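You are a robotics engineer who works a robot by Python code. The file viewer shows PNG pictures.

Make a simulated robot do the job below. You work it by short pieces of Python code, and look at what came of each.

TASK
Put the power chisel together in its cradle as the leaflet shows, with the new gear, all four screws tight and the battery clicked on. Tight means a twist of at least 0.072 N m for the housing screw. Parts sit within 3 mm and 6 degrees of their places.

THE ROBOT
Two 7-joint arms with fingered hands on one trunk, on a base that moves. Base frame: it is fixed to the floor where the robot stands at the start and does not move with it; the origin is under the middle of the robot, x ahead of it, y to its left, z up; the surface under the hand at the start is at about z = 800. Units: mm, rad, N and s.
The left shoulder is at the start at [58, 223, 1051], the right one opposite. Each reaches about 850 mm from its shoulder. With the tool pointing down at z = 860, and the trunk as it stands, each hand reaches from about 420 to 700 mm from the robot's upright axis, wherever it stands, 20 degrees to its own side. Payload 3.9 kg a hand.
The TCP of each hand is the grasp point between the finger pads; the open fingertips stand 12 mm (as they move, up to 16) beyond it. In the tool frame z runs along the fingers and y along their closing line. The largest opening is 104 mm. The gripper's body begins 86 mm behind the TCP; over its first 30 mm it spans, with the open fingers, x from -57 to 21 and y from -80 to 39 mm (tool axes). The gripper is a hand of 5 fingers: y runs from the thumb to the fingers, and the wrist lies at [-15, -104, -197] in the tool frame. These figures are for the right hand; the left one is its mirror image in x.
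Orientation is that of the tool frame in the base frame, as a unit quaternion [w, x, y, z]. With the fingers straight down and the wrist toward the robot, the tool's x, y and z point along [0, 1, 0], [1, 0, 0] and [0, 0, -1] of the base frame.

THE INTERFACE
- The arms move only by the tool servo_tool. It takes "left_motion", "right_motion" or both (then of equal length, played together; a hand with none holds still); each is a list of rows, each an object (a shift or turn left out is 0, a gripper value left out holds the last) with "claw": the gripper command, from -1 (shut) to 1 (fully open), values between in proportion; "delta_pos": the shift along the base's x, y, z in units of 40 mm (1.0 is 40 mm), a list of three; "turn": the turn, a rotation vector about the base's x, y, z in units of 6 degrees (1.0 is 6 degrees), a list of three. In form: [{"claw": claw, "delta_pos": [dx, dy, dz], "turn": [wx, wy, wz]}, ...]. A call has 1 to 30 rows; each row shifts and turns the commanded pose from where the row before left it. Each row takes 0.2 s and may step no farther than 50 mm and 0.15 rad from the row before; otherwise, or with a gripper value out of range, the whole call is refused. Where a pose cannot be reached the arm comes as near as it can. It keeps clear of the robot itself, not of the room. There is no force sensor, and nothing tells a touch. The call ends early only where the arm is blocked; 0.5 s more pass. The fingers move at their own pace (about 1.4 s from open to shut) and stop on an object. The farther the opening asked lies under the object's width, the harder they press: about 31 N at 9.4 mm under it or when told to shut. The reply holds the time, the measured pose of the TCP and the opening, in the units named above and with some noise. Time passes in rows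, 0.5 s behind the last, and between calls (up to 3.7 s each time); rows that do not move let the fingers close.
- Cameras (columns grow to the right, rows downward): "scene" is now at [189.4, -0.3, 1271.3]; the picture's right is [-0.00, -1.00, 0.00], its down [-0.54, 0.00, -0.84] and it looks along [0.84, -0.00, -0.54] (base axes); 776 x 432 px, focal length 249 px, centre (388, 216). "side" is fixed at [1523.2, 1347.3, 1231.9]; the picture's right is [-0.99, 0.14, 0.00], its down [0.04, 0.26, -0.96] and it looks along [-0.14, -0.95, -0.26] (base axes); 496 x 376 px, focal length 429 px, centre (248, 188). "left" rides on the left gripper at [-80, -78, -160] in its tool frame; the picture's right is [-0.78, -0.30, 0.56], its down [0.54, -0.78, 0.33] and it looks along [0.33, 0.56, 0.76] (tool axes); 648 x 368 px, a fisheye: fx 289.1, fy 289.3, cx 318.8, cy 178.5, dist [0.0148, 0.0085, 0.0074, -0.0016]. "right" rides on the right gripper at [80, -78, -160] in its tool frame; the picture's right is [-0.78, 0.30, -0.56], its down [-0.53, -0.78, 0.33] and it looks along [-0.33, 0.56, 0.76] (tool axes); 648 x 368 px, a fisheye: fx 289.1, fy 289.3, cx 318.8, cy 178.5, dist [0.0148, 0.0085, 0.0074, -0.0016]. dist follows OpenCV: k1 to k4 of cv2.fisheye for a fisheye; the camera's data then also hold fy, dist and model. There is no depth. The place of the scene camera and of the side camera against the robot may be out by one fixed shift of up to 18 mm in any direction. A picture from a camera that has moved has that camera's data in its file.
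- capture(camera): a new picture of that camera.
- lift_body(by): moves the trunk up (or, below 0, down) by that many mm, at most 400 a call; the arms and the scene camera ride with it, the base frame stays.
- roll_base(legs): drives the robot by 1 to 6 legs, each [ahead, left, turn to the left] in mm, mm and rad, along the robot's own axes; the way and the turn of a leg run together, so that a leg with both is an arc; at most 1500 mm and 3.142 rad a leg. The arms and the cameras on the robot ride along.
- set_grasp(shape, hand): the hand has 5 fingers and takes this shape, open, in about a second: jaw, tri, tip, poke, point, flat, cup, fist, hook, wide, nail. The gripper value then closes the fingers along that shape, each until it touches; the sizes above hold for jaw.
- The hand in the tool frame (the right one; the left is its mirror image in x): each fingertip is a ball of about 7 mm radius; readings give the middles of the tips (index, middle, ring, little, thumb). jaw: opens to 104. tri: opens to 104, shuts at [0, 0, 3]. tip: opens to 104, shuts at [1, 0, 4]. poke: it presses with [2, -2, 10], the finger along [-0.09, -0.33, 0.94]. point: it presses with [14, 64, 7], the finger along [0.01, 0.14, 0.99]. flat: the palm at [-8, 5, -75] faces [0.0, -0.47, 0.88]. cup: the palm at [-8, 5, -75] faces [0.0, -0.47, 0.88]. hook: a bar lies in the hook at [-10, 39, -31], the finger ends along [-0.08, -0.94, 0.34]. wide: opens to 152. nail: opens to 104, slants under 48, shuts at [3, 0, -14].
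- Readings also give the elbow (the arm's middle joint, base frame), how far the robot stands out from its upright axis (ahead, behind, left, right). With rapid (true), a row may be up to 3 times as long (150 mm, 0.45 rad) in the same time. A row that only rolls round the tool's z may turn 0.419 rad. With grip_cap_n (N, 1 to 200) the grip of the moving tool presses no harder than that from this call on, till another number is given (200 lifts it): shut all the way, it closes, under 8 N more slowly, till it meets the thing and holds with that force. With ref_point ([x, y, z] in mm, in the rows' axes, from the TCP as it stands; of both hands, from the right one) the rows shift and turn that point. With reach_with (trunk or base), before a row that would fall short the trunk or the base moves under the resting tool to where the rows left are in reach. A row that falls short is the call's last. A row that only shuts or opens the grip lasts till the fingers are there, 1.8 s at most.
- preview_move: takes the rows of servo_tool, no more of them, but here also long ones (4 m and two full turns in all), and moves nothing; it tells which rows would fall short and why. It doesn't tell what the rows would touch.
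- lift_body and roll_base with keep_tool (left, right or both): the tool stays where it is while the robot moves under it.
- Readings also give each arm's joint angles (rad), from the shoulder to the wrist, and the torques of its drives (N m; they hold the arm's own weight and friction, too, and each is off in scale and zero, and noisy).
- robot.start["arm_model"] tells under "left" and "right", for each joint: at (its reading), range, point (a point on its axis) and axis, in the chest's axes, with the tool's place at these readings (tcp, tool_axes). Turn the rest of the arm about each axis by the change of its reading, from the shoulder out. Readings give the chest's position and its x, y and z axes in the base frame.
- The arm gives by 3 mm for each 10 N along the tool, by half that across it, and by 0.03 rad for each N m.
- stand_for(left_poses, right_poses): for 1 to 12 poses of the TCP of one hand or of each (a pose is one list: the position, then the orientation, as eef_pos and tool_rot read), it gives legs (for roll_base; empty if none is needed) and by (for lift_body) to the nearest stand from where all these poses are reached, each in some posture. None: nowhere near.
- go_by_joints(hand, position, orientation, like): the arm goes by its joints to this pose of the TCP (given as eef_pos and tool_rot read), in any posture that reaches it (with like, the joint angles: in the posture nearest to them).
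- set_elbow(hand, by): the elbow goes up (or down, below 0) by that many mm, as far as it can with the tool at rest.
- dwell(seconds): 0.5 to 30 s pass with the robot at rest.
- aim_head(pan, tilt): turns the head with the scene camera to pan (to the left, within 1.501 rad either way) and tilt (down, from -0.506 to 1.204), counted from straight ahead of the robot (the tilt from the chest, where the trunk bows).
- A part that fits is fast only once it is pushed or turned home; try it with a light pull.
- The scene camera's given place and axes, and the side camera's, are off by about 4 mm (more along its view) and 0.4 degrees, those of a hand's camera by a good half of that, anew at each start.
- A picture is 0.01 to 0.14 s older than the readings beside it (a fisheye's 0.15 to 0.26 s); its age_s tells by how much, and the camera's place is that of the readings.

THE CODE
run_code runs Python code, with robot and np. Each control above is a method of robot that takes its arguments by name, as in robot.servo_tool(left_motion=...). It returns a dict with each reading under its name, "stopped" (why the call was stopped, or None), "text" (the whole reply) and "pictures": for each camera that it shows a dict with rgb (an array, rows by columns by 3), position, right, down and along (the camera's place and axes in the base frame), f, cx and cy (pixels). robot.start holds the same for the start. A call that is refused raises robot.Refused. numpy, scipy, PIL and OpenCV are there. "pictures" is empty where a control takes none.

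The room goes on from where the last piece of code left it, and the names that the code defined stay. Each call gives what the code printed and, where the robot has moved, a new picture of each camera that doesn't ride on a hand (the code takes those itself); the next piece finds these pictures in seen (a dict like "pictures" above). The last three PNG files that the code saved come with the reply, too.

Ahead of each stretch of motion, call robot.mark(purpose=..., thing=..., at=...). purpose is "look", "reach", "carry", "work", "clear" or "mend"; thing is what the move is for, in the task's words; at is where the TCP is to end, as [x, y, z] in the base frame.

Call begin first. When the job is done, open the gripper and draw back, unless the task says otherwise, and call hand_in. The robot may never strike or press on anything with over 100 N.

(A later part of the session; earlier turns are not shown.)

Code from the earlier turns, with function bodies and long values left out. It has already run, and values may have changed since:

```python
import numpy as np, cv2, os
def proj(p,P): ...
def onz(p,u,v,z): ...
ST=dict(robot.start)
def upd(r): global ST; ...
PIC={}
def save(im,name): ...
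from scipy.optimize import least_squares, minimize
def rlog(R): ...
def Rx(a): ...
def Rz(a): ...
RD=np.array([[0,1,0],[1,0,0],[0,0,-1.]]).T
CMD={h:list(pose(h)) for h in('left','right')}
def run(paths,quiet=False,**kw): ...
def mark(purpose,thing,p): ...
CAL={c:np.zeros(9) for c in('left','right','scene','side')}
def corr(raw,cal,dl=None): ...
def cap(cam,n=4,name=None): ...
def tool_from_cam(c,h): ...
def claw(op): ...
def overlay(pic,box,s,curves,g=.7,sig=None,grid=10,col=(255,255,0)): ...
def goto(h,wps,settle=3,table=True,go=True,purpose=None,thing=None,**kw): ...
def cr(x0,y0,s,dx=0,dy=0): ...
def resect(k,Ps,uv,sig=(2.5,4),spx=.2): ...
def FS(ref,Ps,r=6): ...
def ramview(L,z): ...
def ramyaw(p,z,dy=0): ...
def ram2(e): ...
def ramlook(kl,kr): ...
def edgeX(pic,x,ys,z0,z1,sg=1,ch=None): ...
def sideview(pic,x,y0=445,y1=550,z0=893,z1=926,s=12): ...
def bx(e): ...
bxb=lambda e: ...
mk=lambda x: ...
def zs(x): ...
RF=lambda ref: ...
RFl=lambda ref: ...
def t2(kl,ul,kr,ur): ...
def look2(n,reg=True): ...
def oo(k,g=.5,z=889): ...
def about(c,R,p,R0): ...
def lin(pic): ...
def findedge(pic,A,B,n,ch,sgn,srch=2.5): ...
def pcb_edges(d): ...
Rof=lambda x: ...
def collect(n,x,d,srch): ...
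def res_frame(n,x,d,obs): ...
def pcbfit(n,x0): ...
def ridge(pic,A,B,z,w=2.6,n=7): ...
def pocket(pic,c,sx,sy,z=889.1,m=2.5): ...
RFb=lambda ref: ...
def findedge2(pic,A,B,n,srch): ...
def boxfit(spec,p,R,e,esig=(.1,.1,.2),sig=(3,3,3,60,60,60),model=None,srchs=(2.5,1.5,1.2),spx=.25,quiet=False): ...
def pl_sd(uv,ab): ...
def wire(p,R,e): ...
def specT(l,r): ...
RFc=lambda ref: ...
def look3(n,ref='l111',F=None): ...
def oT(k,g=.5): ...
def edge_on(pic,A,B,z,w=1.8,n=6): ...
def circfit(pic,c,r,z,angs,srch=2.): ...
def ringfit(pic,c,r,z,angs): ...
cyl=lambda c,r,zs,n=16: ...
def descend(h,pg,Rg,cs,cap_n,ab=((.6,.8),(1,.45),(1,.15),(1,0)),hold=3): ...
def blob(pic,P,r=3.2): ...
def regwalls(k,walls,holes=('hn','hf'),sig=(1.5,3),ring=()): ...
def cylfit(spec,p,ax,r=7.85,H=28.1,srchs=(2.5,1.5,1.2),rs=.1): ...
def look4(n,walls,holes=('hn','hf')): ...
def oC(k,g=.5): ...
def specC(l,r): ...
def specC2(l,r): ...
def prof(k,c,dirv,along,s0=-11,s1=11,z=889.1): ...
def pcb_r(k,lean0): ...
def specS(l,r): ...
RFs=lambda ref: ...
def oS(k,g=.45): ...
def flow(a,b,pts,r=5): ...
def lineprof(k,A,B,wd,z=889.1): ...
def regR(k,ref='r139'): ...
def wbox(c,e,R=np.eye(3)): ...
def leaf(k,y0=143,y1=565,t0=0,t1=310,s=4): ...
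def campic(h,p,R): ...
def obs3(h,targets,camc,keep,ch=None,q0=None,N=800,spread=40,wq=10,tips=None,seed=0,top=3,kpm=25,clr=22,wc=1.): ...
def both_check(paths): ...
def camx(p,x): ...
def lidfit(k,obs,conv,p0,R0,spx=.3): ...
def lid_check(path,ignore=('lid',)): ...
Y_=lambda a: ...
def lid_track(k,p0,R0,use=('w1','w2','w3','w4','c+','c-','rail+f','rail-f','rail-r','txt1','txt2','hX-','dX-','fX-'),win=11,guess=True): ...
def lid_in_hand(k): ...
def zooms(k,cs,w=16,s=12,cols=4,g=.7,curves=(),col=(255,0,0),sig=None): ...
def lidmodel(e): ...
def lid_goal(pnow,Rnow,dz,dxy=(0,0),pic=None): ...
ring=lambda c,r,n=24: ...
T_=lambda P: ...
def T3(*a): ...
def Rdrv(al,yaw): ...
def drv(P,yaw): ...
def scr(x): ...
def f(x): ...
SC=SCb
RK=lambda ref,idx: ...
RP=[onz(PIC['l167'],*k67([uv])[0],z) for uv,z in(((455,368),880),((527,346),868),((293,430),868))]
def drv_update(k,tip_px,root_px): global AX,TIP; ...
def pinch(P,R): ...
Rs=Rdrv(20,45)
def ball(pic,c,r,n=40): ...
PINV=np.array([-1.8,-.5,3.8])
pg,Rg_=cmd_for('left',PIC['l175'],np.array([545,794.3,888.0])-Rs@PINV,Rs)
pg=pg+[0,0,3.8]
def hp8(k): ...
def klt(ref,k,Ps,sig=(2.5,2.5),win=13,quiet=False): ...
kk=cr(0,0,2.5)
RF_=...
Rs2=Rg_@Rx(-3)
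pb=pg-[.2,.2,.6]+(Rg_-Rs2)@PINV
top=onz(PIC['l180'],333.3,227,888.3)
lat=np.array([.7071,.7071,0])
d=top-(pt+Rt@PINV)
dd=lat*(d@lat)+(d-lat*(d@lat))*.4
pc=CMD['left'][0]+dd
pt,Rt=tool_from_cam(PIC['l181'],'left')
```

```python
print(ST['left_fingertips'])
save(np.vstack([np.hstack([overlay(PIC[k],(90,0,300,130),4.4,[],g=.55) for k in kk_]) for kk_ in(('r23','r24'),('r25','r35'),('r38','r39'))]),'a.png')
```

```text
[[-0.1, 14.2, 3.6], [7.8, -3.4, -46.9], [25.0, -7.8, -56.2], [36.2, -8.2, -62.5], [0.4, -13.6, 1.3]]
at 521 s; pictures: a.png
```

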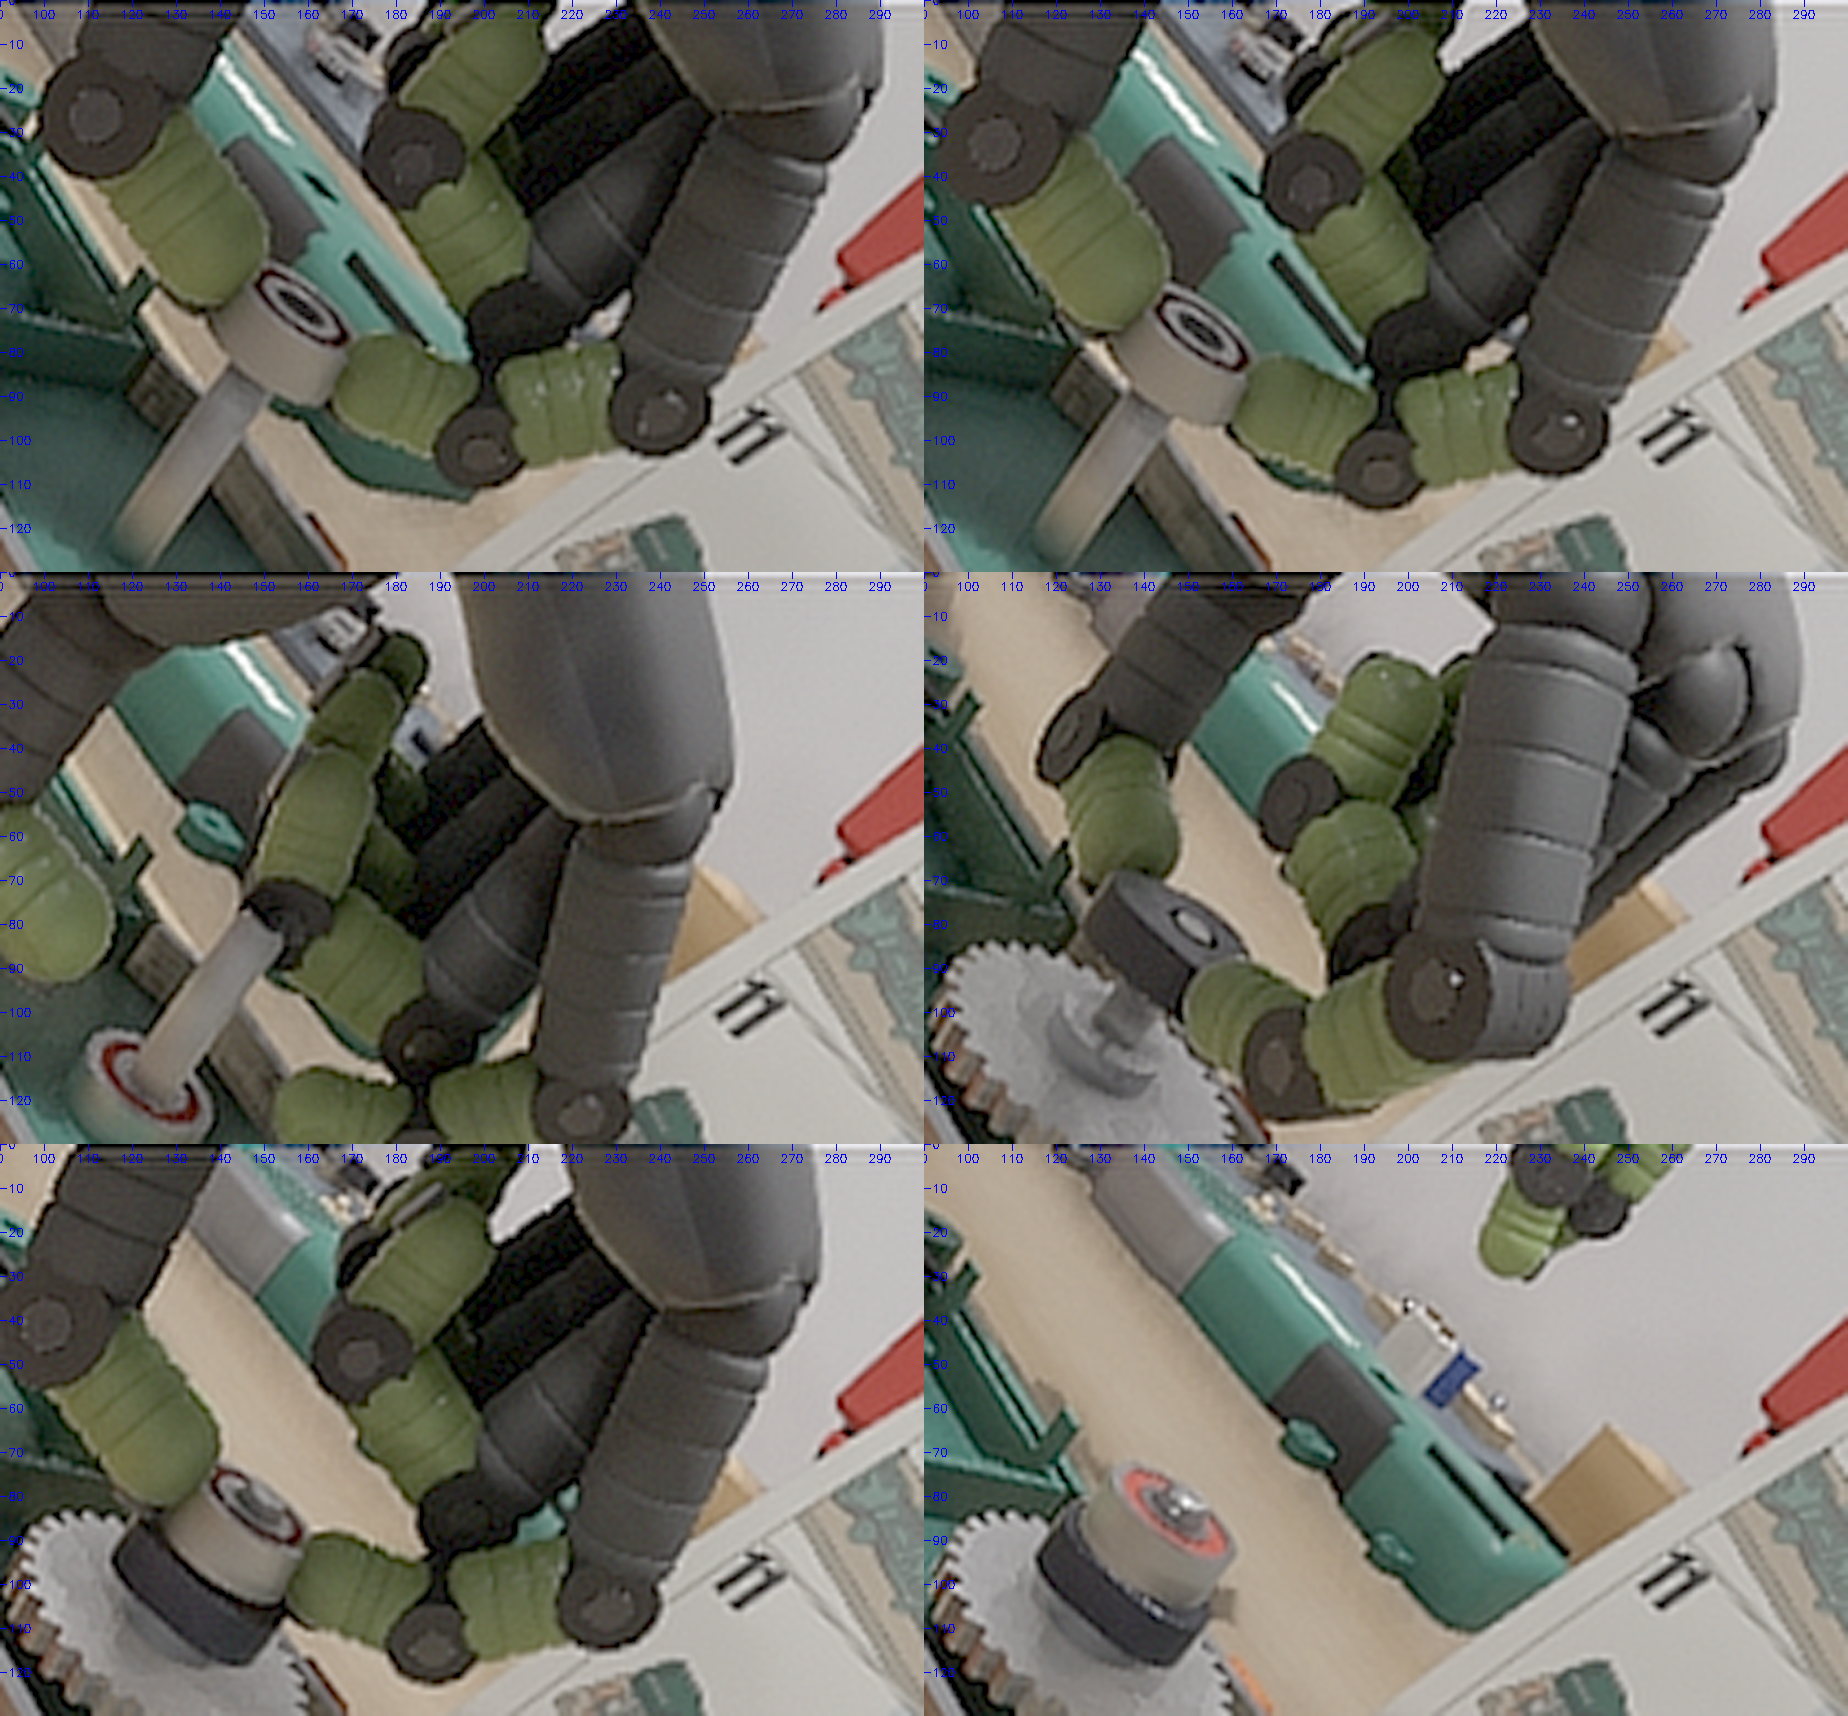

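```python
Rs3=Rg_@Rx(-.8); pd_=pc+(Rs2-Rs3)@PINV-lat*3.2+[0,0,.3]
run({'left':[(pd_+lat*2+[0,0,2],Rs3,claw(21)),(pd_+[0,0,2],Rs3,claw(21)),(pd_,Rs3,claw(18)),(pd_,Rs3,claw(17)),(pd_,Rs3,claw(17))]}); print(ST['left_fingertips'])
cap('left',6,'l182'); klt('l177','l182',RF_,sig=(2.5,1.5)); pt,Rt=tool_from_cam(PIC['l182'],'left'); print(pt+Rt@PINV)
def tipline(k):
    pt,Rt=tool_from_cam(PIC[k],'left'); ft=np.array(ST['left_fingertips'])[[0,4]]+[-1.5,.5,.3]
    return [np.linspace(pt+Rt@ft[0],pt+Rt@ft[1],30),ball(PIC[k],pt+Rt@ft[0],6.5),ball(PIC[k],pt+Rt@ft[1],7.4)]
save(overlay(PIC['l182'],(300,195,370,275),14,[SC]+tipline('l182'),g=.8,col=(255,0,0)),'a.png')
```

```text
left at [542.4 792.3 894.3] rot [ 19.   -8.8 -44.8] err [1.  1.3 1.2] [0.27, -0.37, -0.18] open 16.2 q [  86.   47. -108.   56.   64.  -38.   23.] elbow [ 241. 1046. 1186.] t 522.4
[[0.3, 16.2, 4.2], [8.9, -2.6, -47.0], [24.9, -7.2, -54.8], [36.2, -8.2, -62.5], [0.8, -18.2, 4.1]]
klt l182 8 of 11 med 0.09 [-0.5  0.5  1.9  0.2  0.2 -5.9] sd [0.2 0.4 0.3]
[542.5 790.8 892.1]
at 522 s; pictures: scene, side, a.png
```

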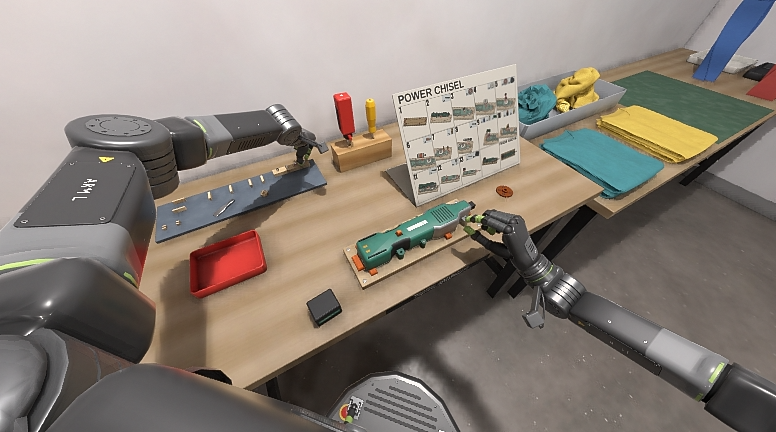

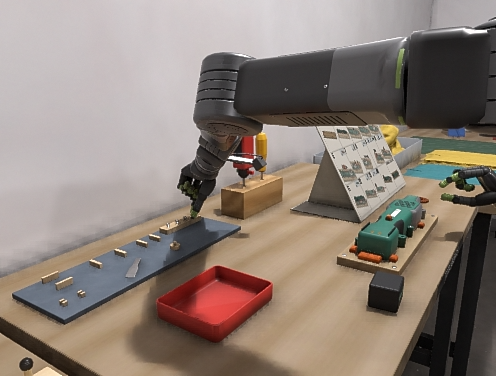

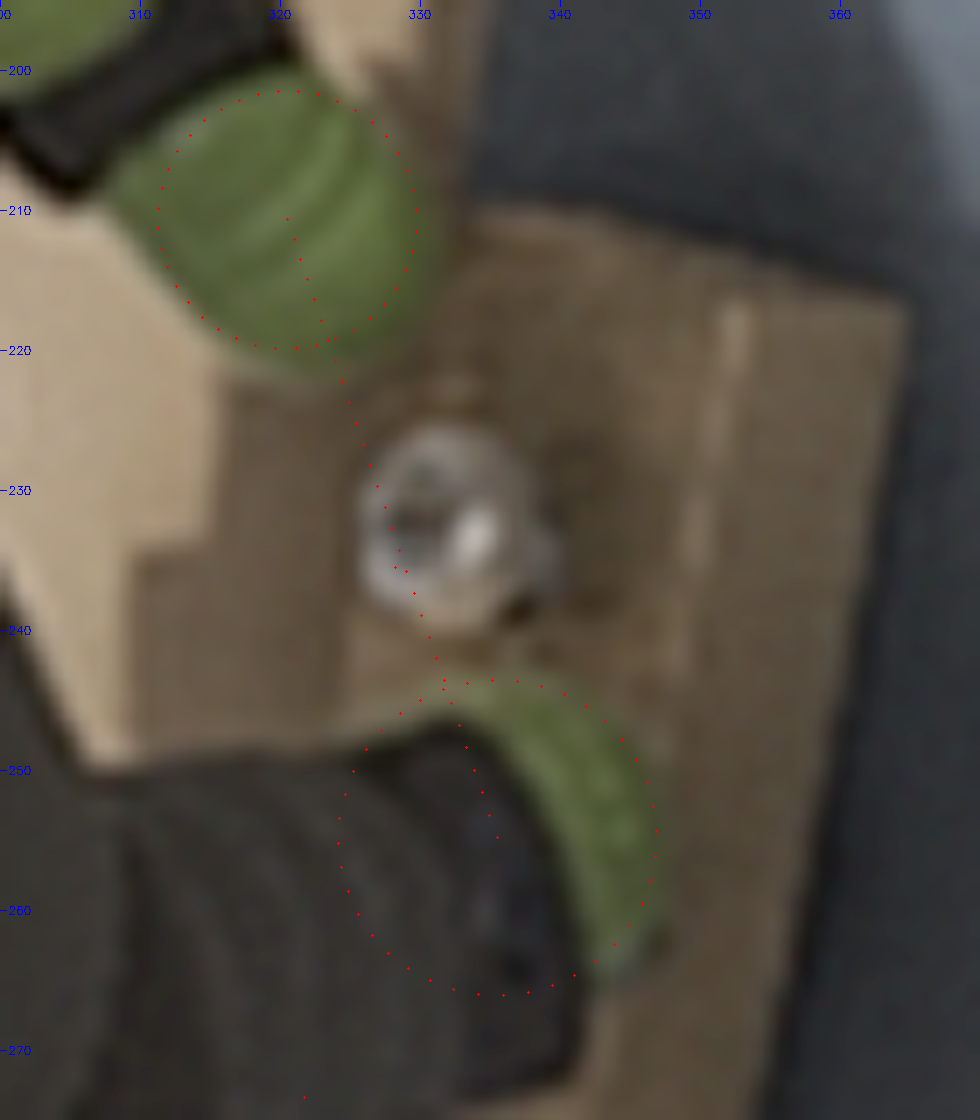

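```python
pe=pd_-[0,0,1.0]
mark('reach','housing screw',pe)
run({'left':[(pe,Rs3,claw(17)),(pe,Rs3,-1),(pe,Rs3,-1),(pe,Rs3,-1),(pe,Rs3,-1)]},grip_cap_n=8); print(ST['left_fingertips'])
cap('left',6,'l183'); klt('l177','l183',RF_,sig=(2.5,1.5)); pt,Rt=tool_from_cam(PIC['l183'],'left'); print(pt+Rt@PINV)
save(overlay(PIC['l183'],(300,195,370,275),14,[SC],g=.8,col=(255,0,0)),'a.png')
```

```text
left at [542.3 792.4 894. ] rot [ 19.   -8.8 -44.8] err [0.8 1.4 1.9] [0.27, -0.37, -0.18] open 8.5 q [  85.   47. -108.   56.   64.  -38.   23.] elbow [ 241. 1045. 1182.] t 523.9
[[-1.1, 10.0, 1.8], [9.2, -3.7, -48.1], [25.4, -6.7, -57.0], [36.0, -8.2, -63.1], [1.4, -7.6, 2.6]]
klt l183 6 of 11 med 0.07 [-1.3  0.6  2.   0.   0.4  2.9] sd [0.3 0.5 0.4]
[541.2 792.3 891.9]
at 524 s; pictures: scene, side, a.png
```

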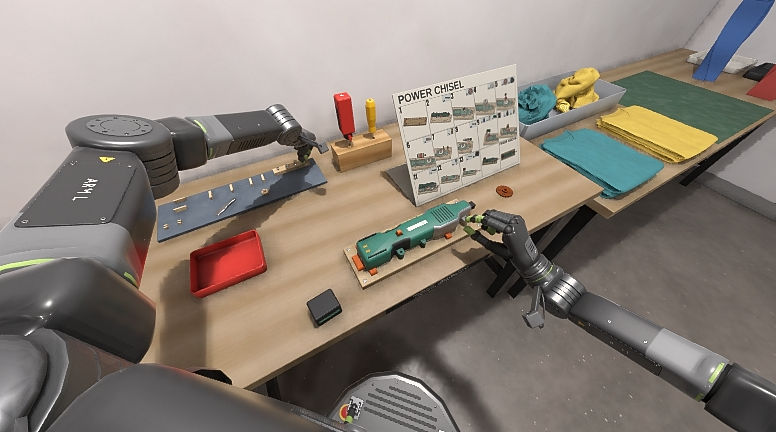

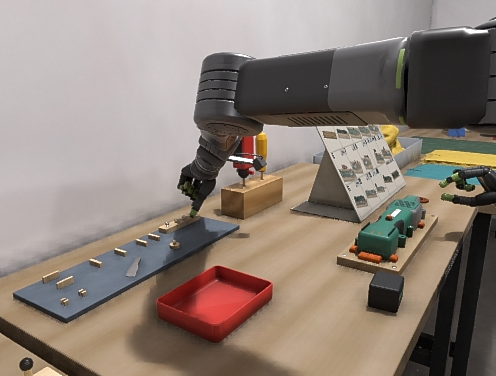

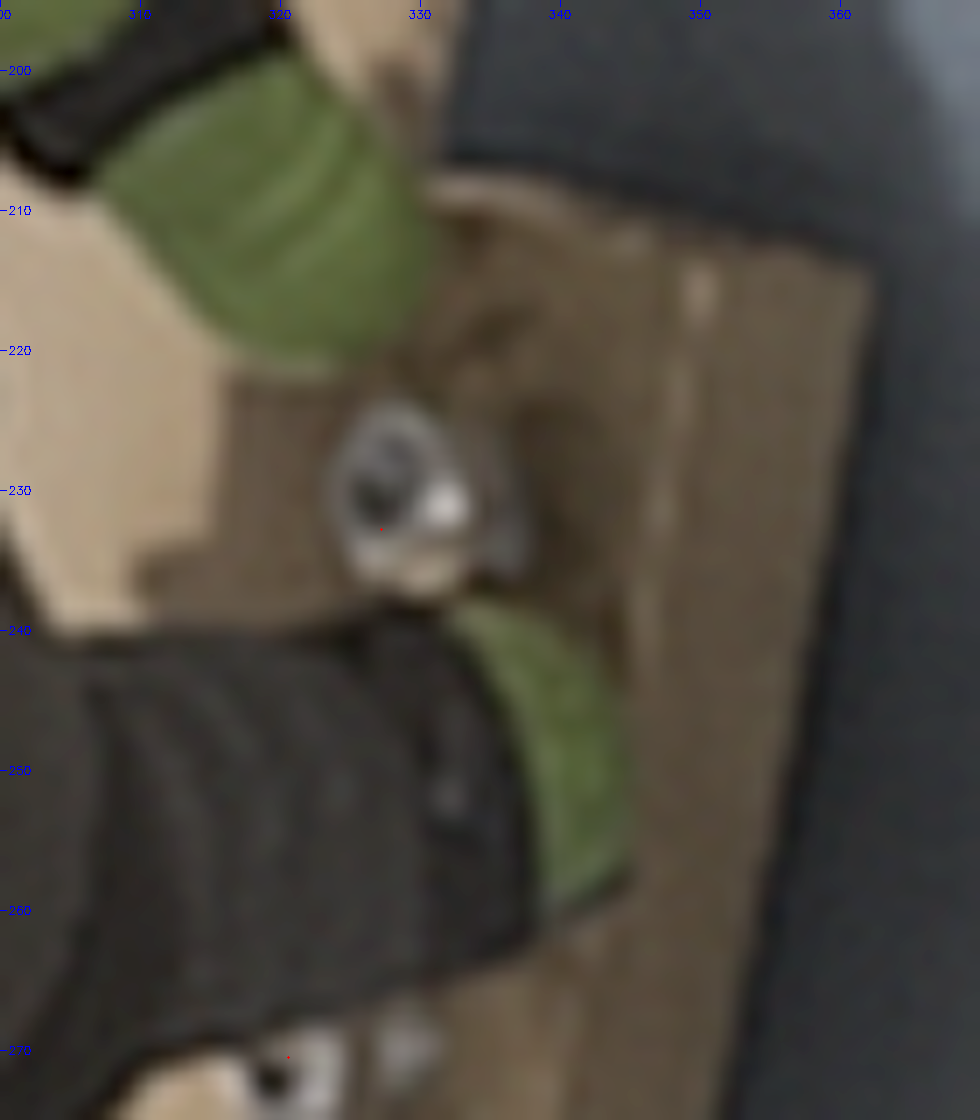

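```python
cap('left',6,'l184'); upd(robot.capture(camera='left')); print(ST['left_fingertips'],ST['left_opening'],ST['time'])
save(overlay(PIC['l184'],(300,195,370,275),14,[],g=.8,col=(255,0,0)),'a.png')
```

```text
[[-1.1, 10.0, 1.8], [9.2, -3.7, -48.1], [25.4, -6.7, -57.0], [36.0, -8.2, -63.1], [1.4, -7.6, 2.6]] 8.5 523.9
at 524 s; pictures: a.png
```

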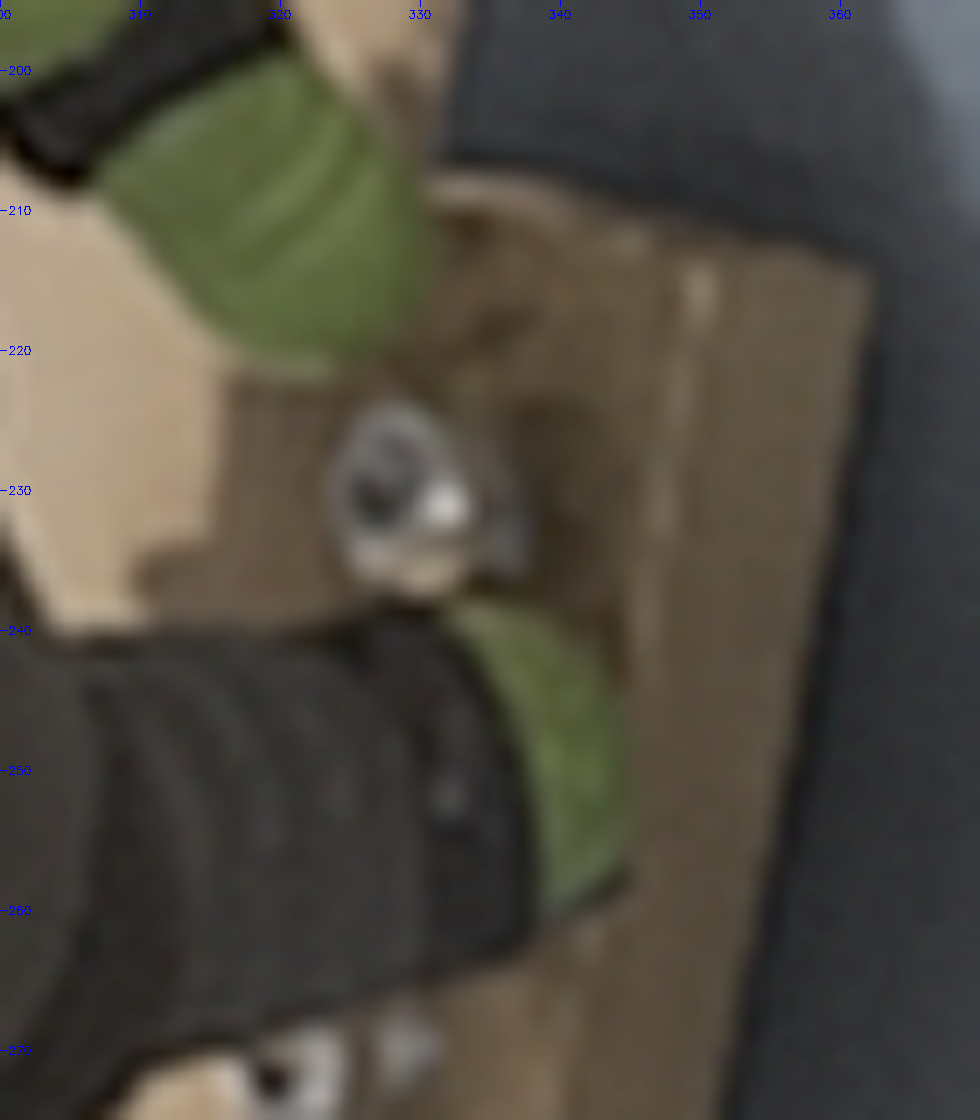

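```python
run({'left':[(pe,Rs3,-1)]*2}); print(ST['left_fingertips'])
cap('left',6,'l184')
save(overlay(PIC['l184'],(300,195,370,275),14,[],g=.8,col=(255,0,0)),'a.png')
```

```text
left at [542.  789.1 895.3] rot [ 18.8  -8.9 -44.9] err [ 0.6 -1.9  3.2] [0.11, -0.37, -0.2] open 0.0 q [  85.   47. -108.   56.   64.  -37.   23.] elbow [ 241. 1045. 1182.] t 524.8
[[-0.7, 7.6, 3.2], [7.4, -2.1, -47.6], [25.4, -6.9, -54.7], [36.8, -8.7, -61.9], [0.1, -6.2, 3.7]]
at 525 s; pictures: scene, side, a.png
```

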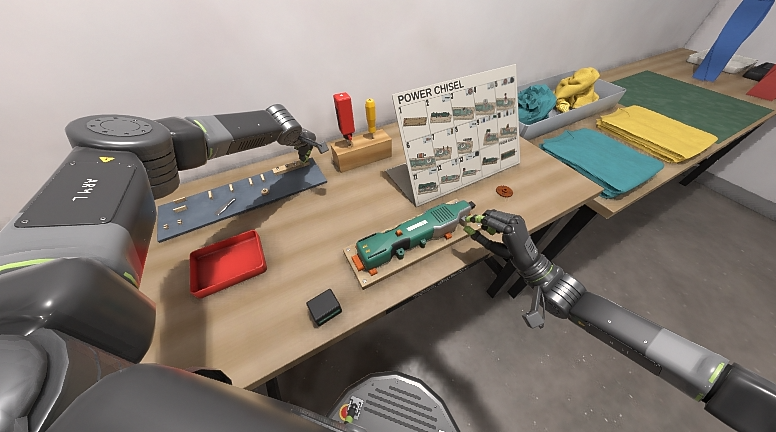

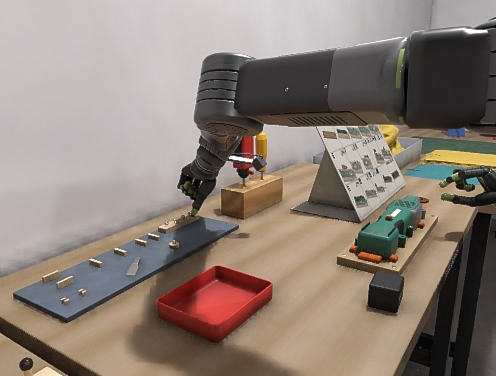

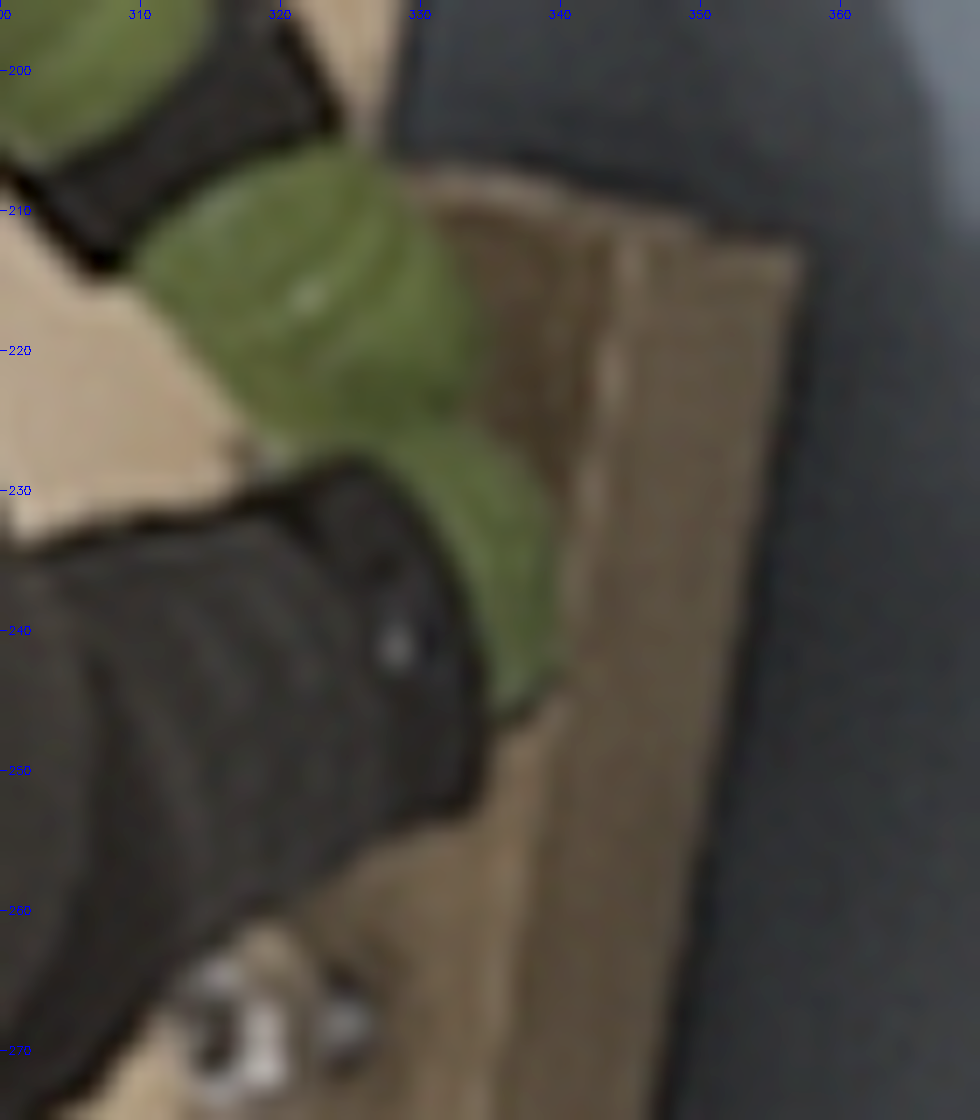

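```python
mark('mend','housing screw',pe+[0,0,20])
run({'left':[(pe+[0,0,3],Rs3,claw(8)),(pe+[0,0,8],Rs3,claw(20)),(pe+[0,0,16],Rs3,claw(24)),(pe+[0,0,20],Rs3,claw(24)),(pe+[0,0,20],Rs3,claw(24))]},grip_cap_n=40); print(ST['left_fingertips'])
cap('left',6,'l185'); cap('side',6,'d19'); klt('l177','l185',RF_,sig=(2.5,1.5))
save(overlay(PIC['l185'],(290,180,400,300),9,[SC],g=.8,col=(255,0,0)),'a.png'); save(overlay(PIC['d19'],(160,190,220,240),16,[SC],g=.9,col=(255,0,0)),'b.png')
```

```text
left at [541.6 791.3 911.7] rot [ 18.8  -8.7 -44.9] err [ 0.2  0.3 -0.4] [0.12, -0.21, -0.18] open 23.6 q [  87.   49. -107.   59.   64.  -40.   23.] elbow [ 240. 1053. 1193.] t 526.0
[[0.9, 19.6, 4.6], [7.4, -2.1, -47.6], [25.4, -6.9, -54.7], [36.6, -9.7, -60.2], [-0.5, -18.7, 3.2]]
klt l185 3 of 11 med 0.08 [-1.1 -0.6  0.9  0.3  0.5 -0.6] sd [0.3 0.3 0.3]
at 526 s; pictures: scene, side, a.png, b.png
```

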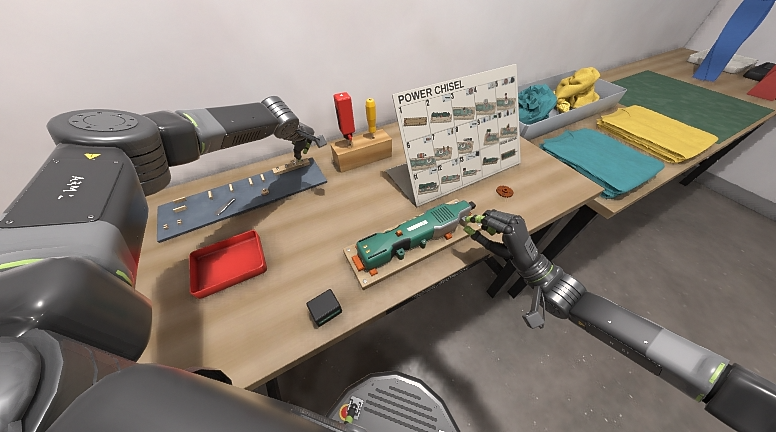

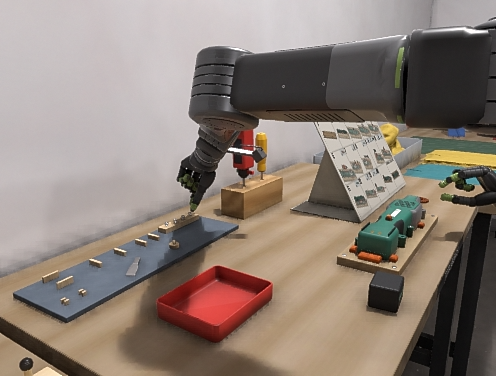

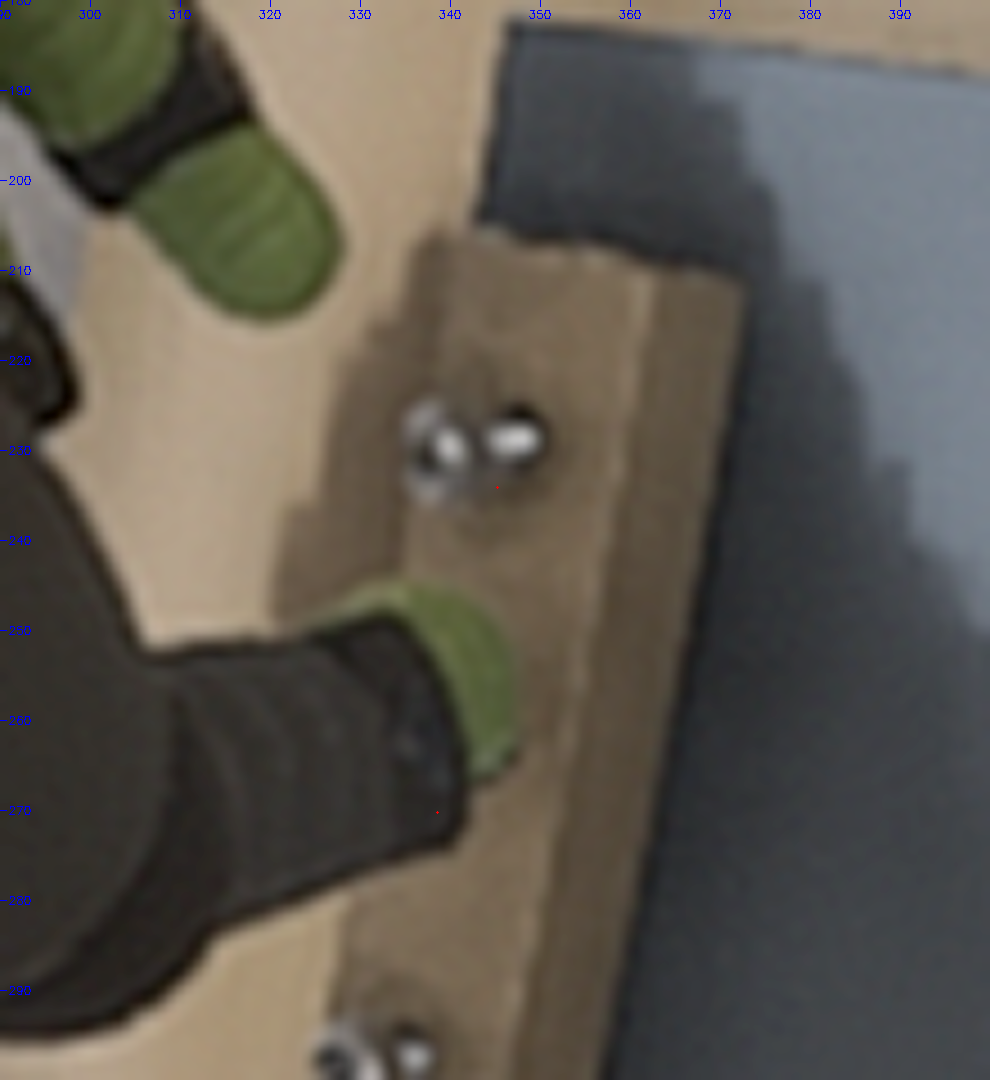

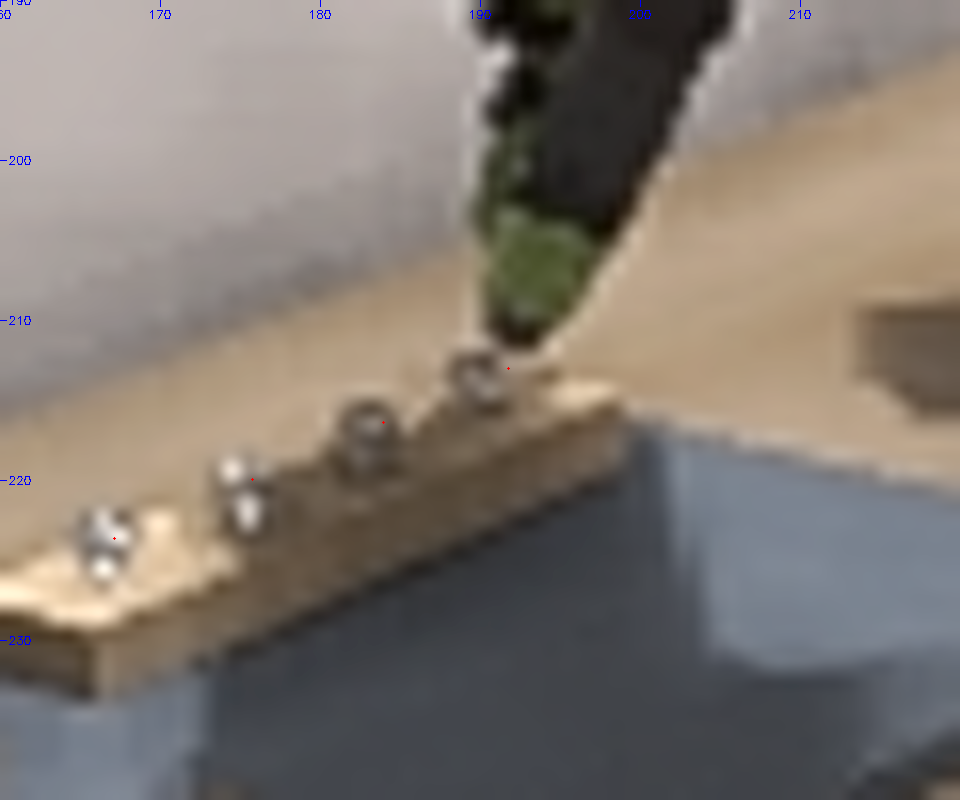

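```python
TRF=[RF_[i] for i in(3,4,5,6,7,9,10)]+[RP[0]]
PIC['l185'].update(corr(PIC['l185']['raw'],CAL['left'])); klt('l177','l185',RF_[:3]+[RF_[8]],sig=(2.5,1.5)); a=dict(PIC['l185']); pa_=tool_from_cam(a,'left')
im=overlay(a,(280,160,560,368),5,[np.array(TRF)],g=.8,col=(255,0,0)); save(im,'a.png')
cap('side',12,'d19')
ft=np.array(ST['left_fingertips'])[[0,4]]; print(pa_[0])
```

```text
klt l185 3 of 4 med 0.07 [-1.1 -0.6  0.9  0.3  0.5 -0.6] sd [0.3 0.3 0.3]
[542.6 791.9 912.4]
at 526 s; pictures: a.png
```

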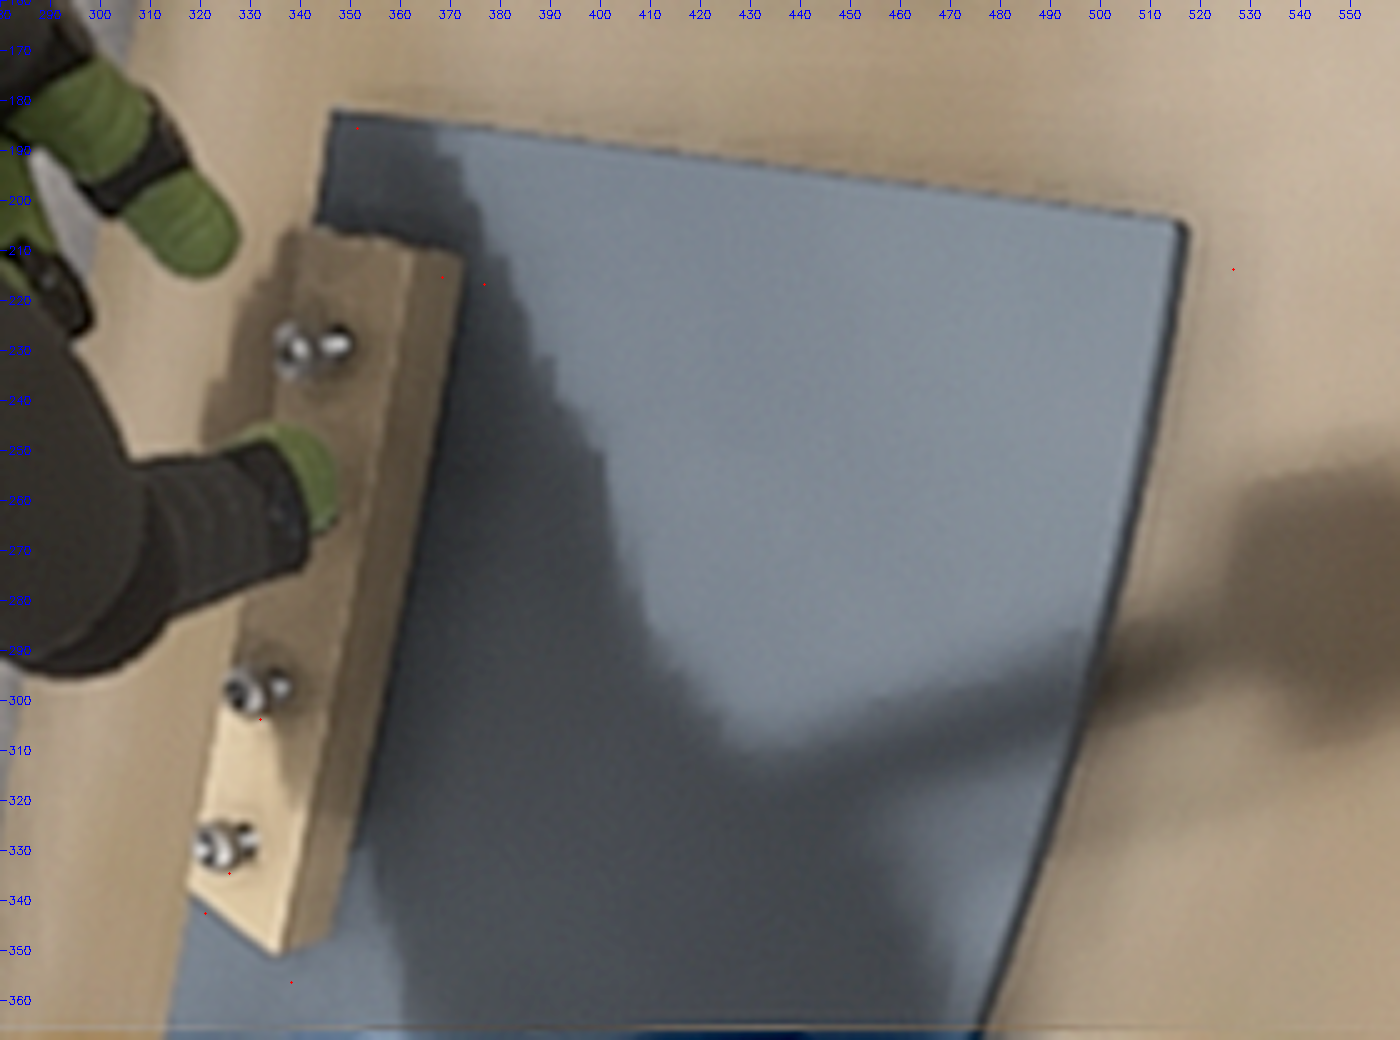

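```python
k85=cr(280,160,5); uv=np.array(k85([(1184,222),(333,108),(280,955),(187,890),(465,260),(237,690),(207,845),(412,252)])); TP=np.array(TRF); c0=np.array([545,800,0.])
mv_=lambda x,P:(np.array(P)-c0)@Rz(x[2]).T+c0+[x[0],x[1],0]
o=least_squares(lambda x:(proj(PIC['l185'],mv_(x,TP))-uv).ravel(),np.zeros(3),loss='soft_l1'); TM=o.x; print(TM,o.fun.round(1))
SC0=SC.copy(); SC=mv_(TM,SC0); TRF=list(mv_(TM,TP)); print(SC)
print('s0 top',onz(PIC['l185'],*k85([(286,350)])[0],888.4),'base',onz(PIC['l185'],*k85([(337,345)])[0],881))
pt,Rt=tool_from_cam(PIC['l185'],'left'); D=PIC['d19']
cv_=[ball(D,pt+Rt@(ft[0]+[-1.5,.5,.3]),6.5,24),ball(D,pt+Rt@(ft[1]+[-1.5,.5,.3]),7.5,24),SC,np.array(TRF)]
save(overlay(D,(160,190,210,240),22,cv_,g=.7,col=(255,0,0)),'a.png')
```

```text
[ 6.1 -2.5  0.7] [-0.2  0.3  0.   0.6 -0.9 -0.2  0.8 -0.5 -1.5 -0.1  0.9  0.1  1.2 -0.   0.4 -0.2]
[[552.  792.1 888.7]
 [551.2 819.9 888.7]
 [550.4 847.7 888.7]
 [549.6 875.5 888.7]]
s0 top [555.6 793.9 888.4] base [552.6 792.2 881. ]
at 526 s; pictures: a.png
```

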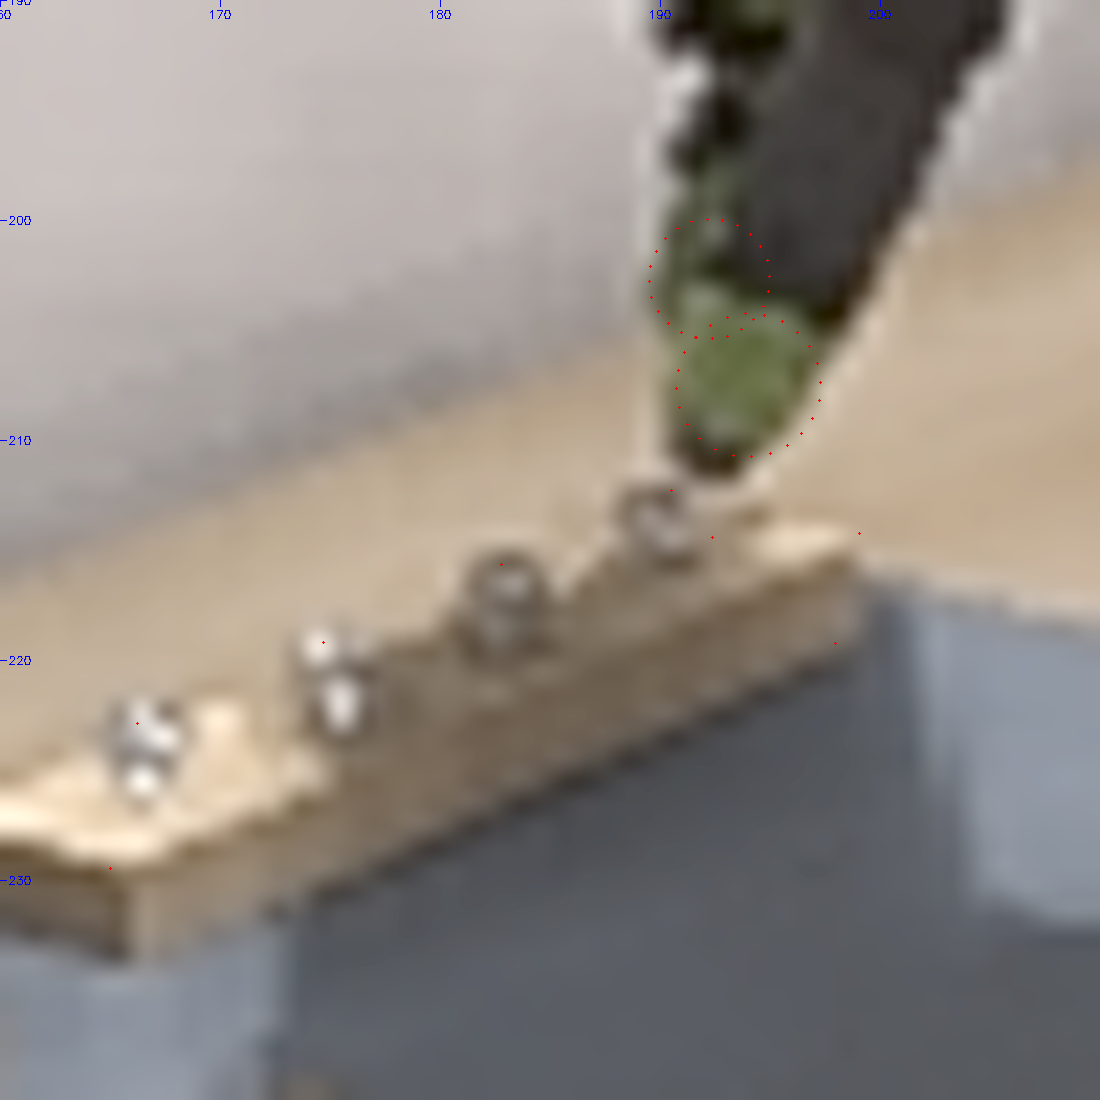

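```python
off=np.array([1.,.5,.8])
ph=SC[1]+[0,0,15]-RD@PINV-off
path=goto('left',[(CMD['left'][0]+[5,14,8],None,claw(14)),(ph+[0,0,8],RD,claw(6)),(ph,RD,claw(6),8)],settle=4,purpose='reach',thing='housing screw',w=.13)
cap('left',8,'l186'); cap('side',8,'d20'); print(ST['left_fingertips'])
pt,Rt=tool_from_cam(PIC['l186'],'left')
save(overlay(PIC['l186'],(260,100,480,300),6,[SC,np.array(TRF),pt+Rt@PINV],g=.8,col=(255,0,0)),'a.png')
```

```text
left 14 rows; ik err 0.0 q [  85.   47. -103.   52.   63.  -53.   65.] {'wall': (51.0, 2, 7), 'tools': (59.0, 25, 8), 'table': (34.0, 0, 9)}
left at [551.5 821.3 905.8] rot [ 0.3 -0.1  0. ] err [ 0.8  0.1 -0.9] [0.31, -0.14, 0.0] open 7.0 q [  86.   47. -105.   52.   64.  -53.   66.] elbow [ 241. 1045. 1190.] t 528.9
[[-0.4, 10.0, 4.1], [9.2, -4.5, -47.4], [25.4, -7.4, -55.7], [37.2, -8.1, -61.7], [0.4, -11.0, 2.8]]
at 529 s; pictures: scene, side, a.png
```

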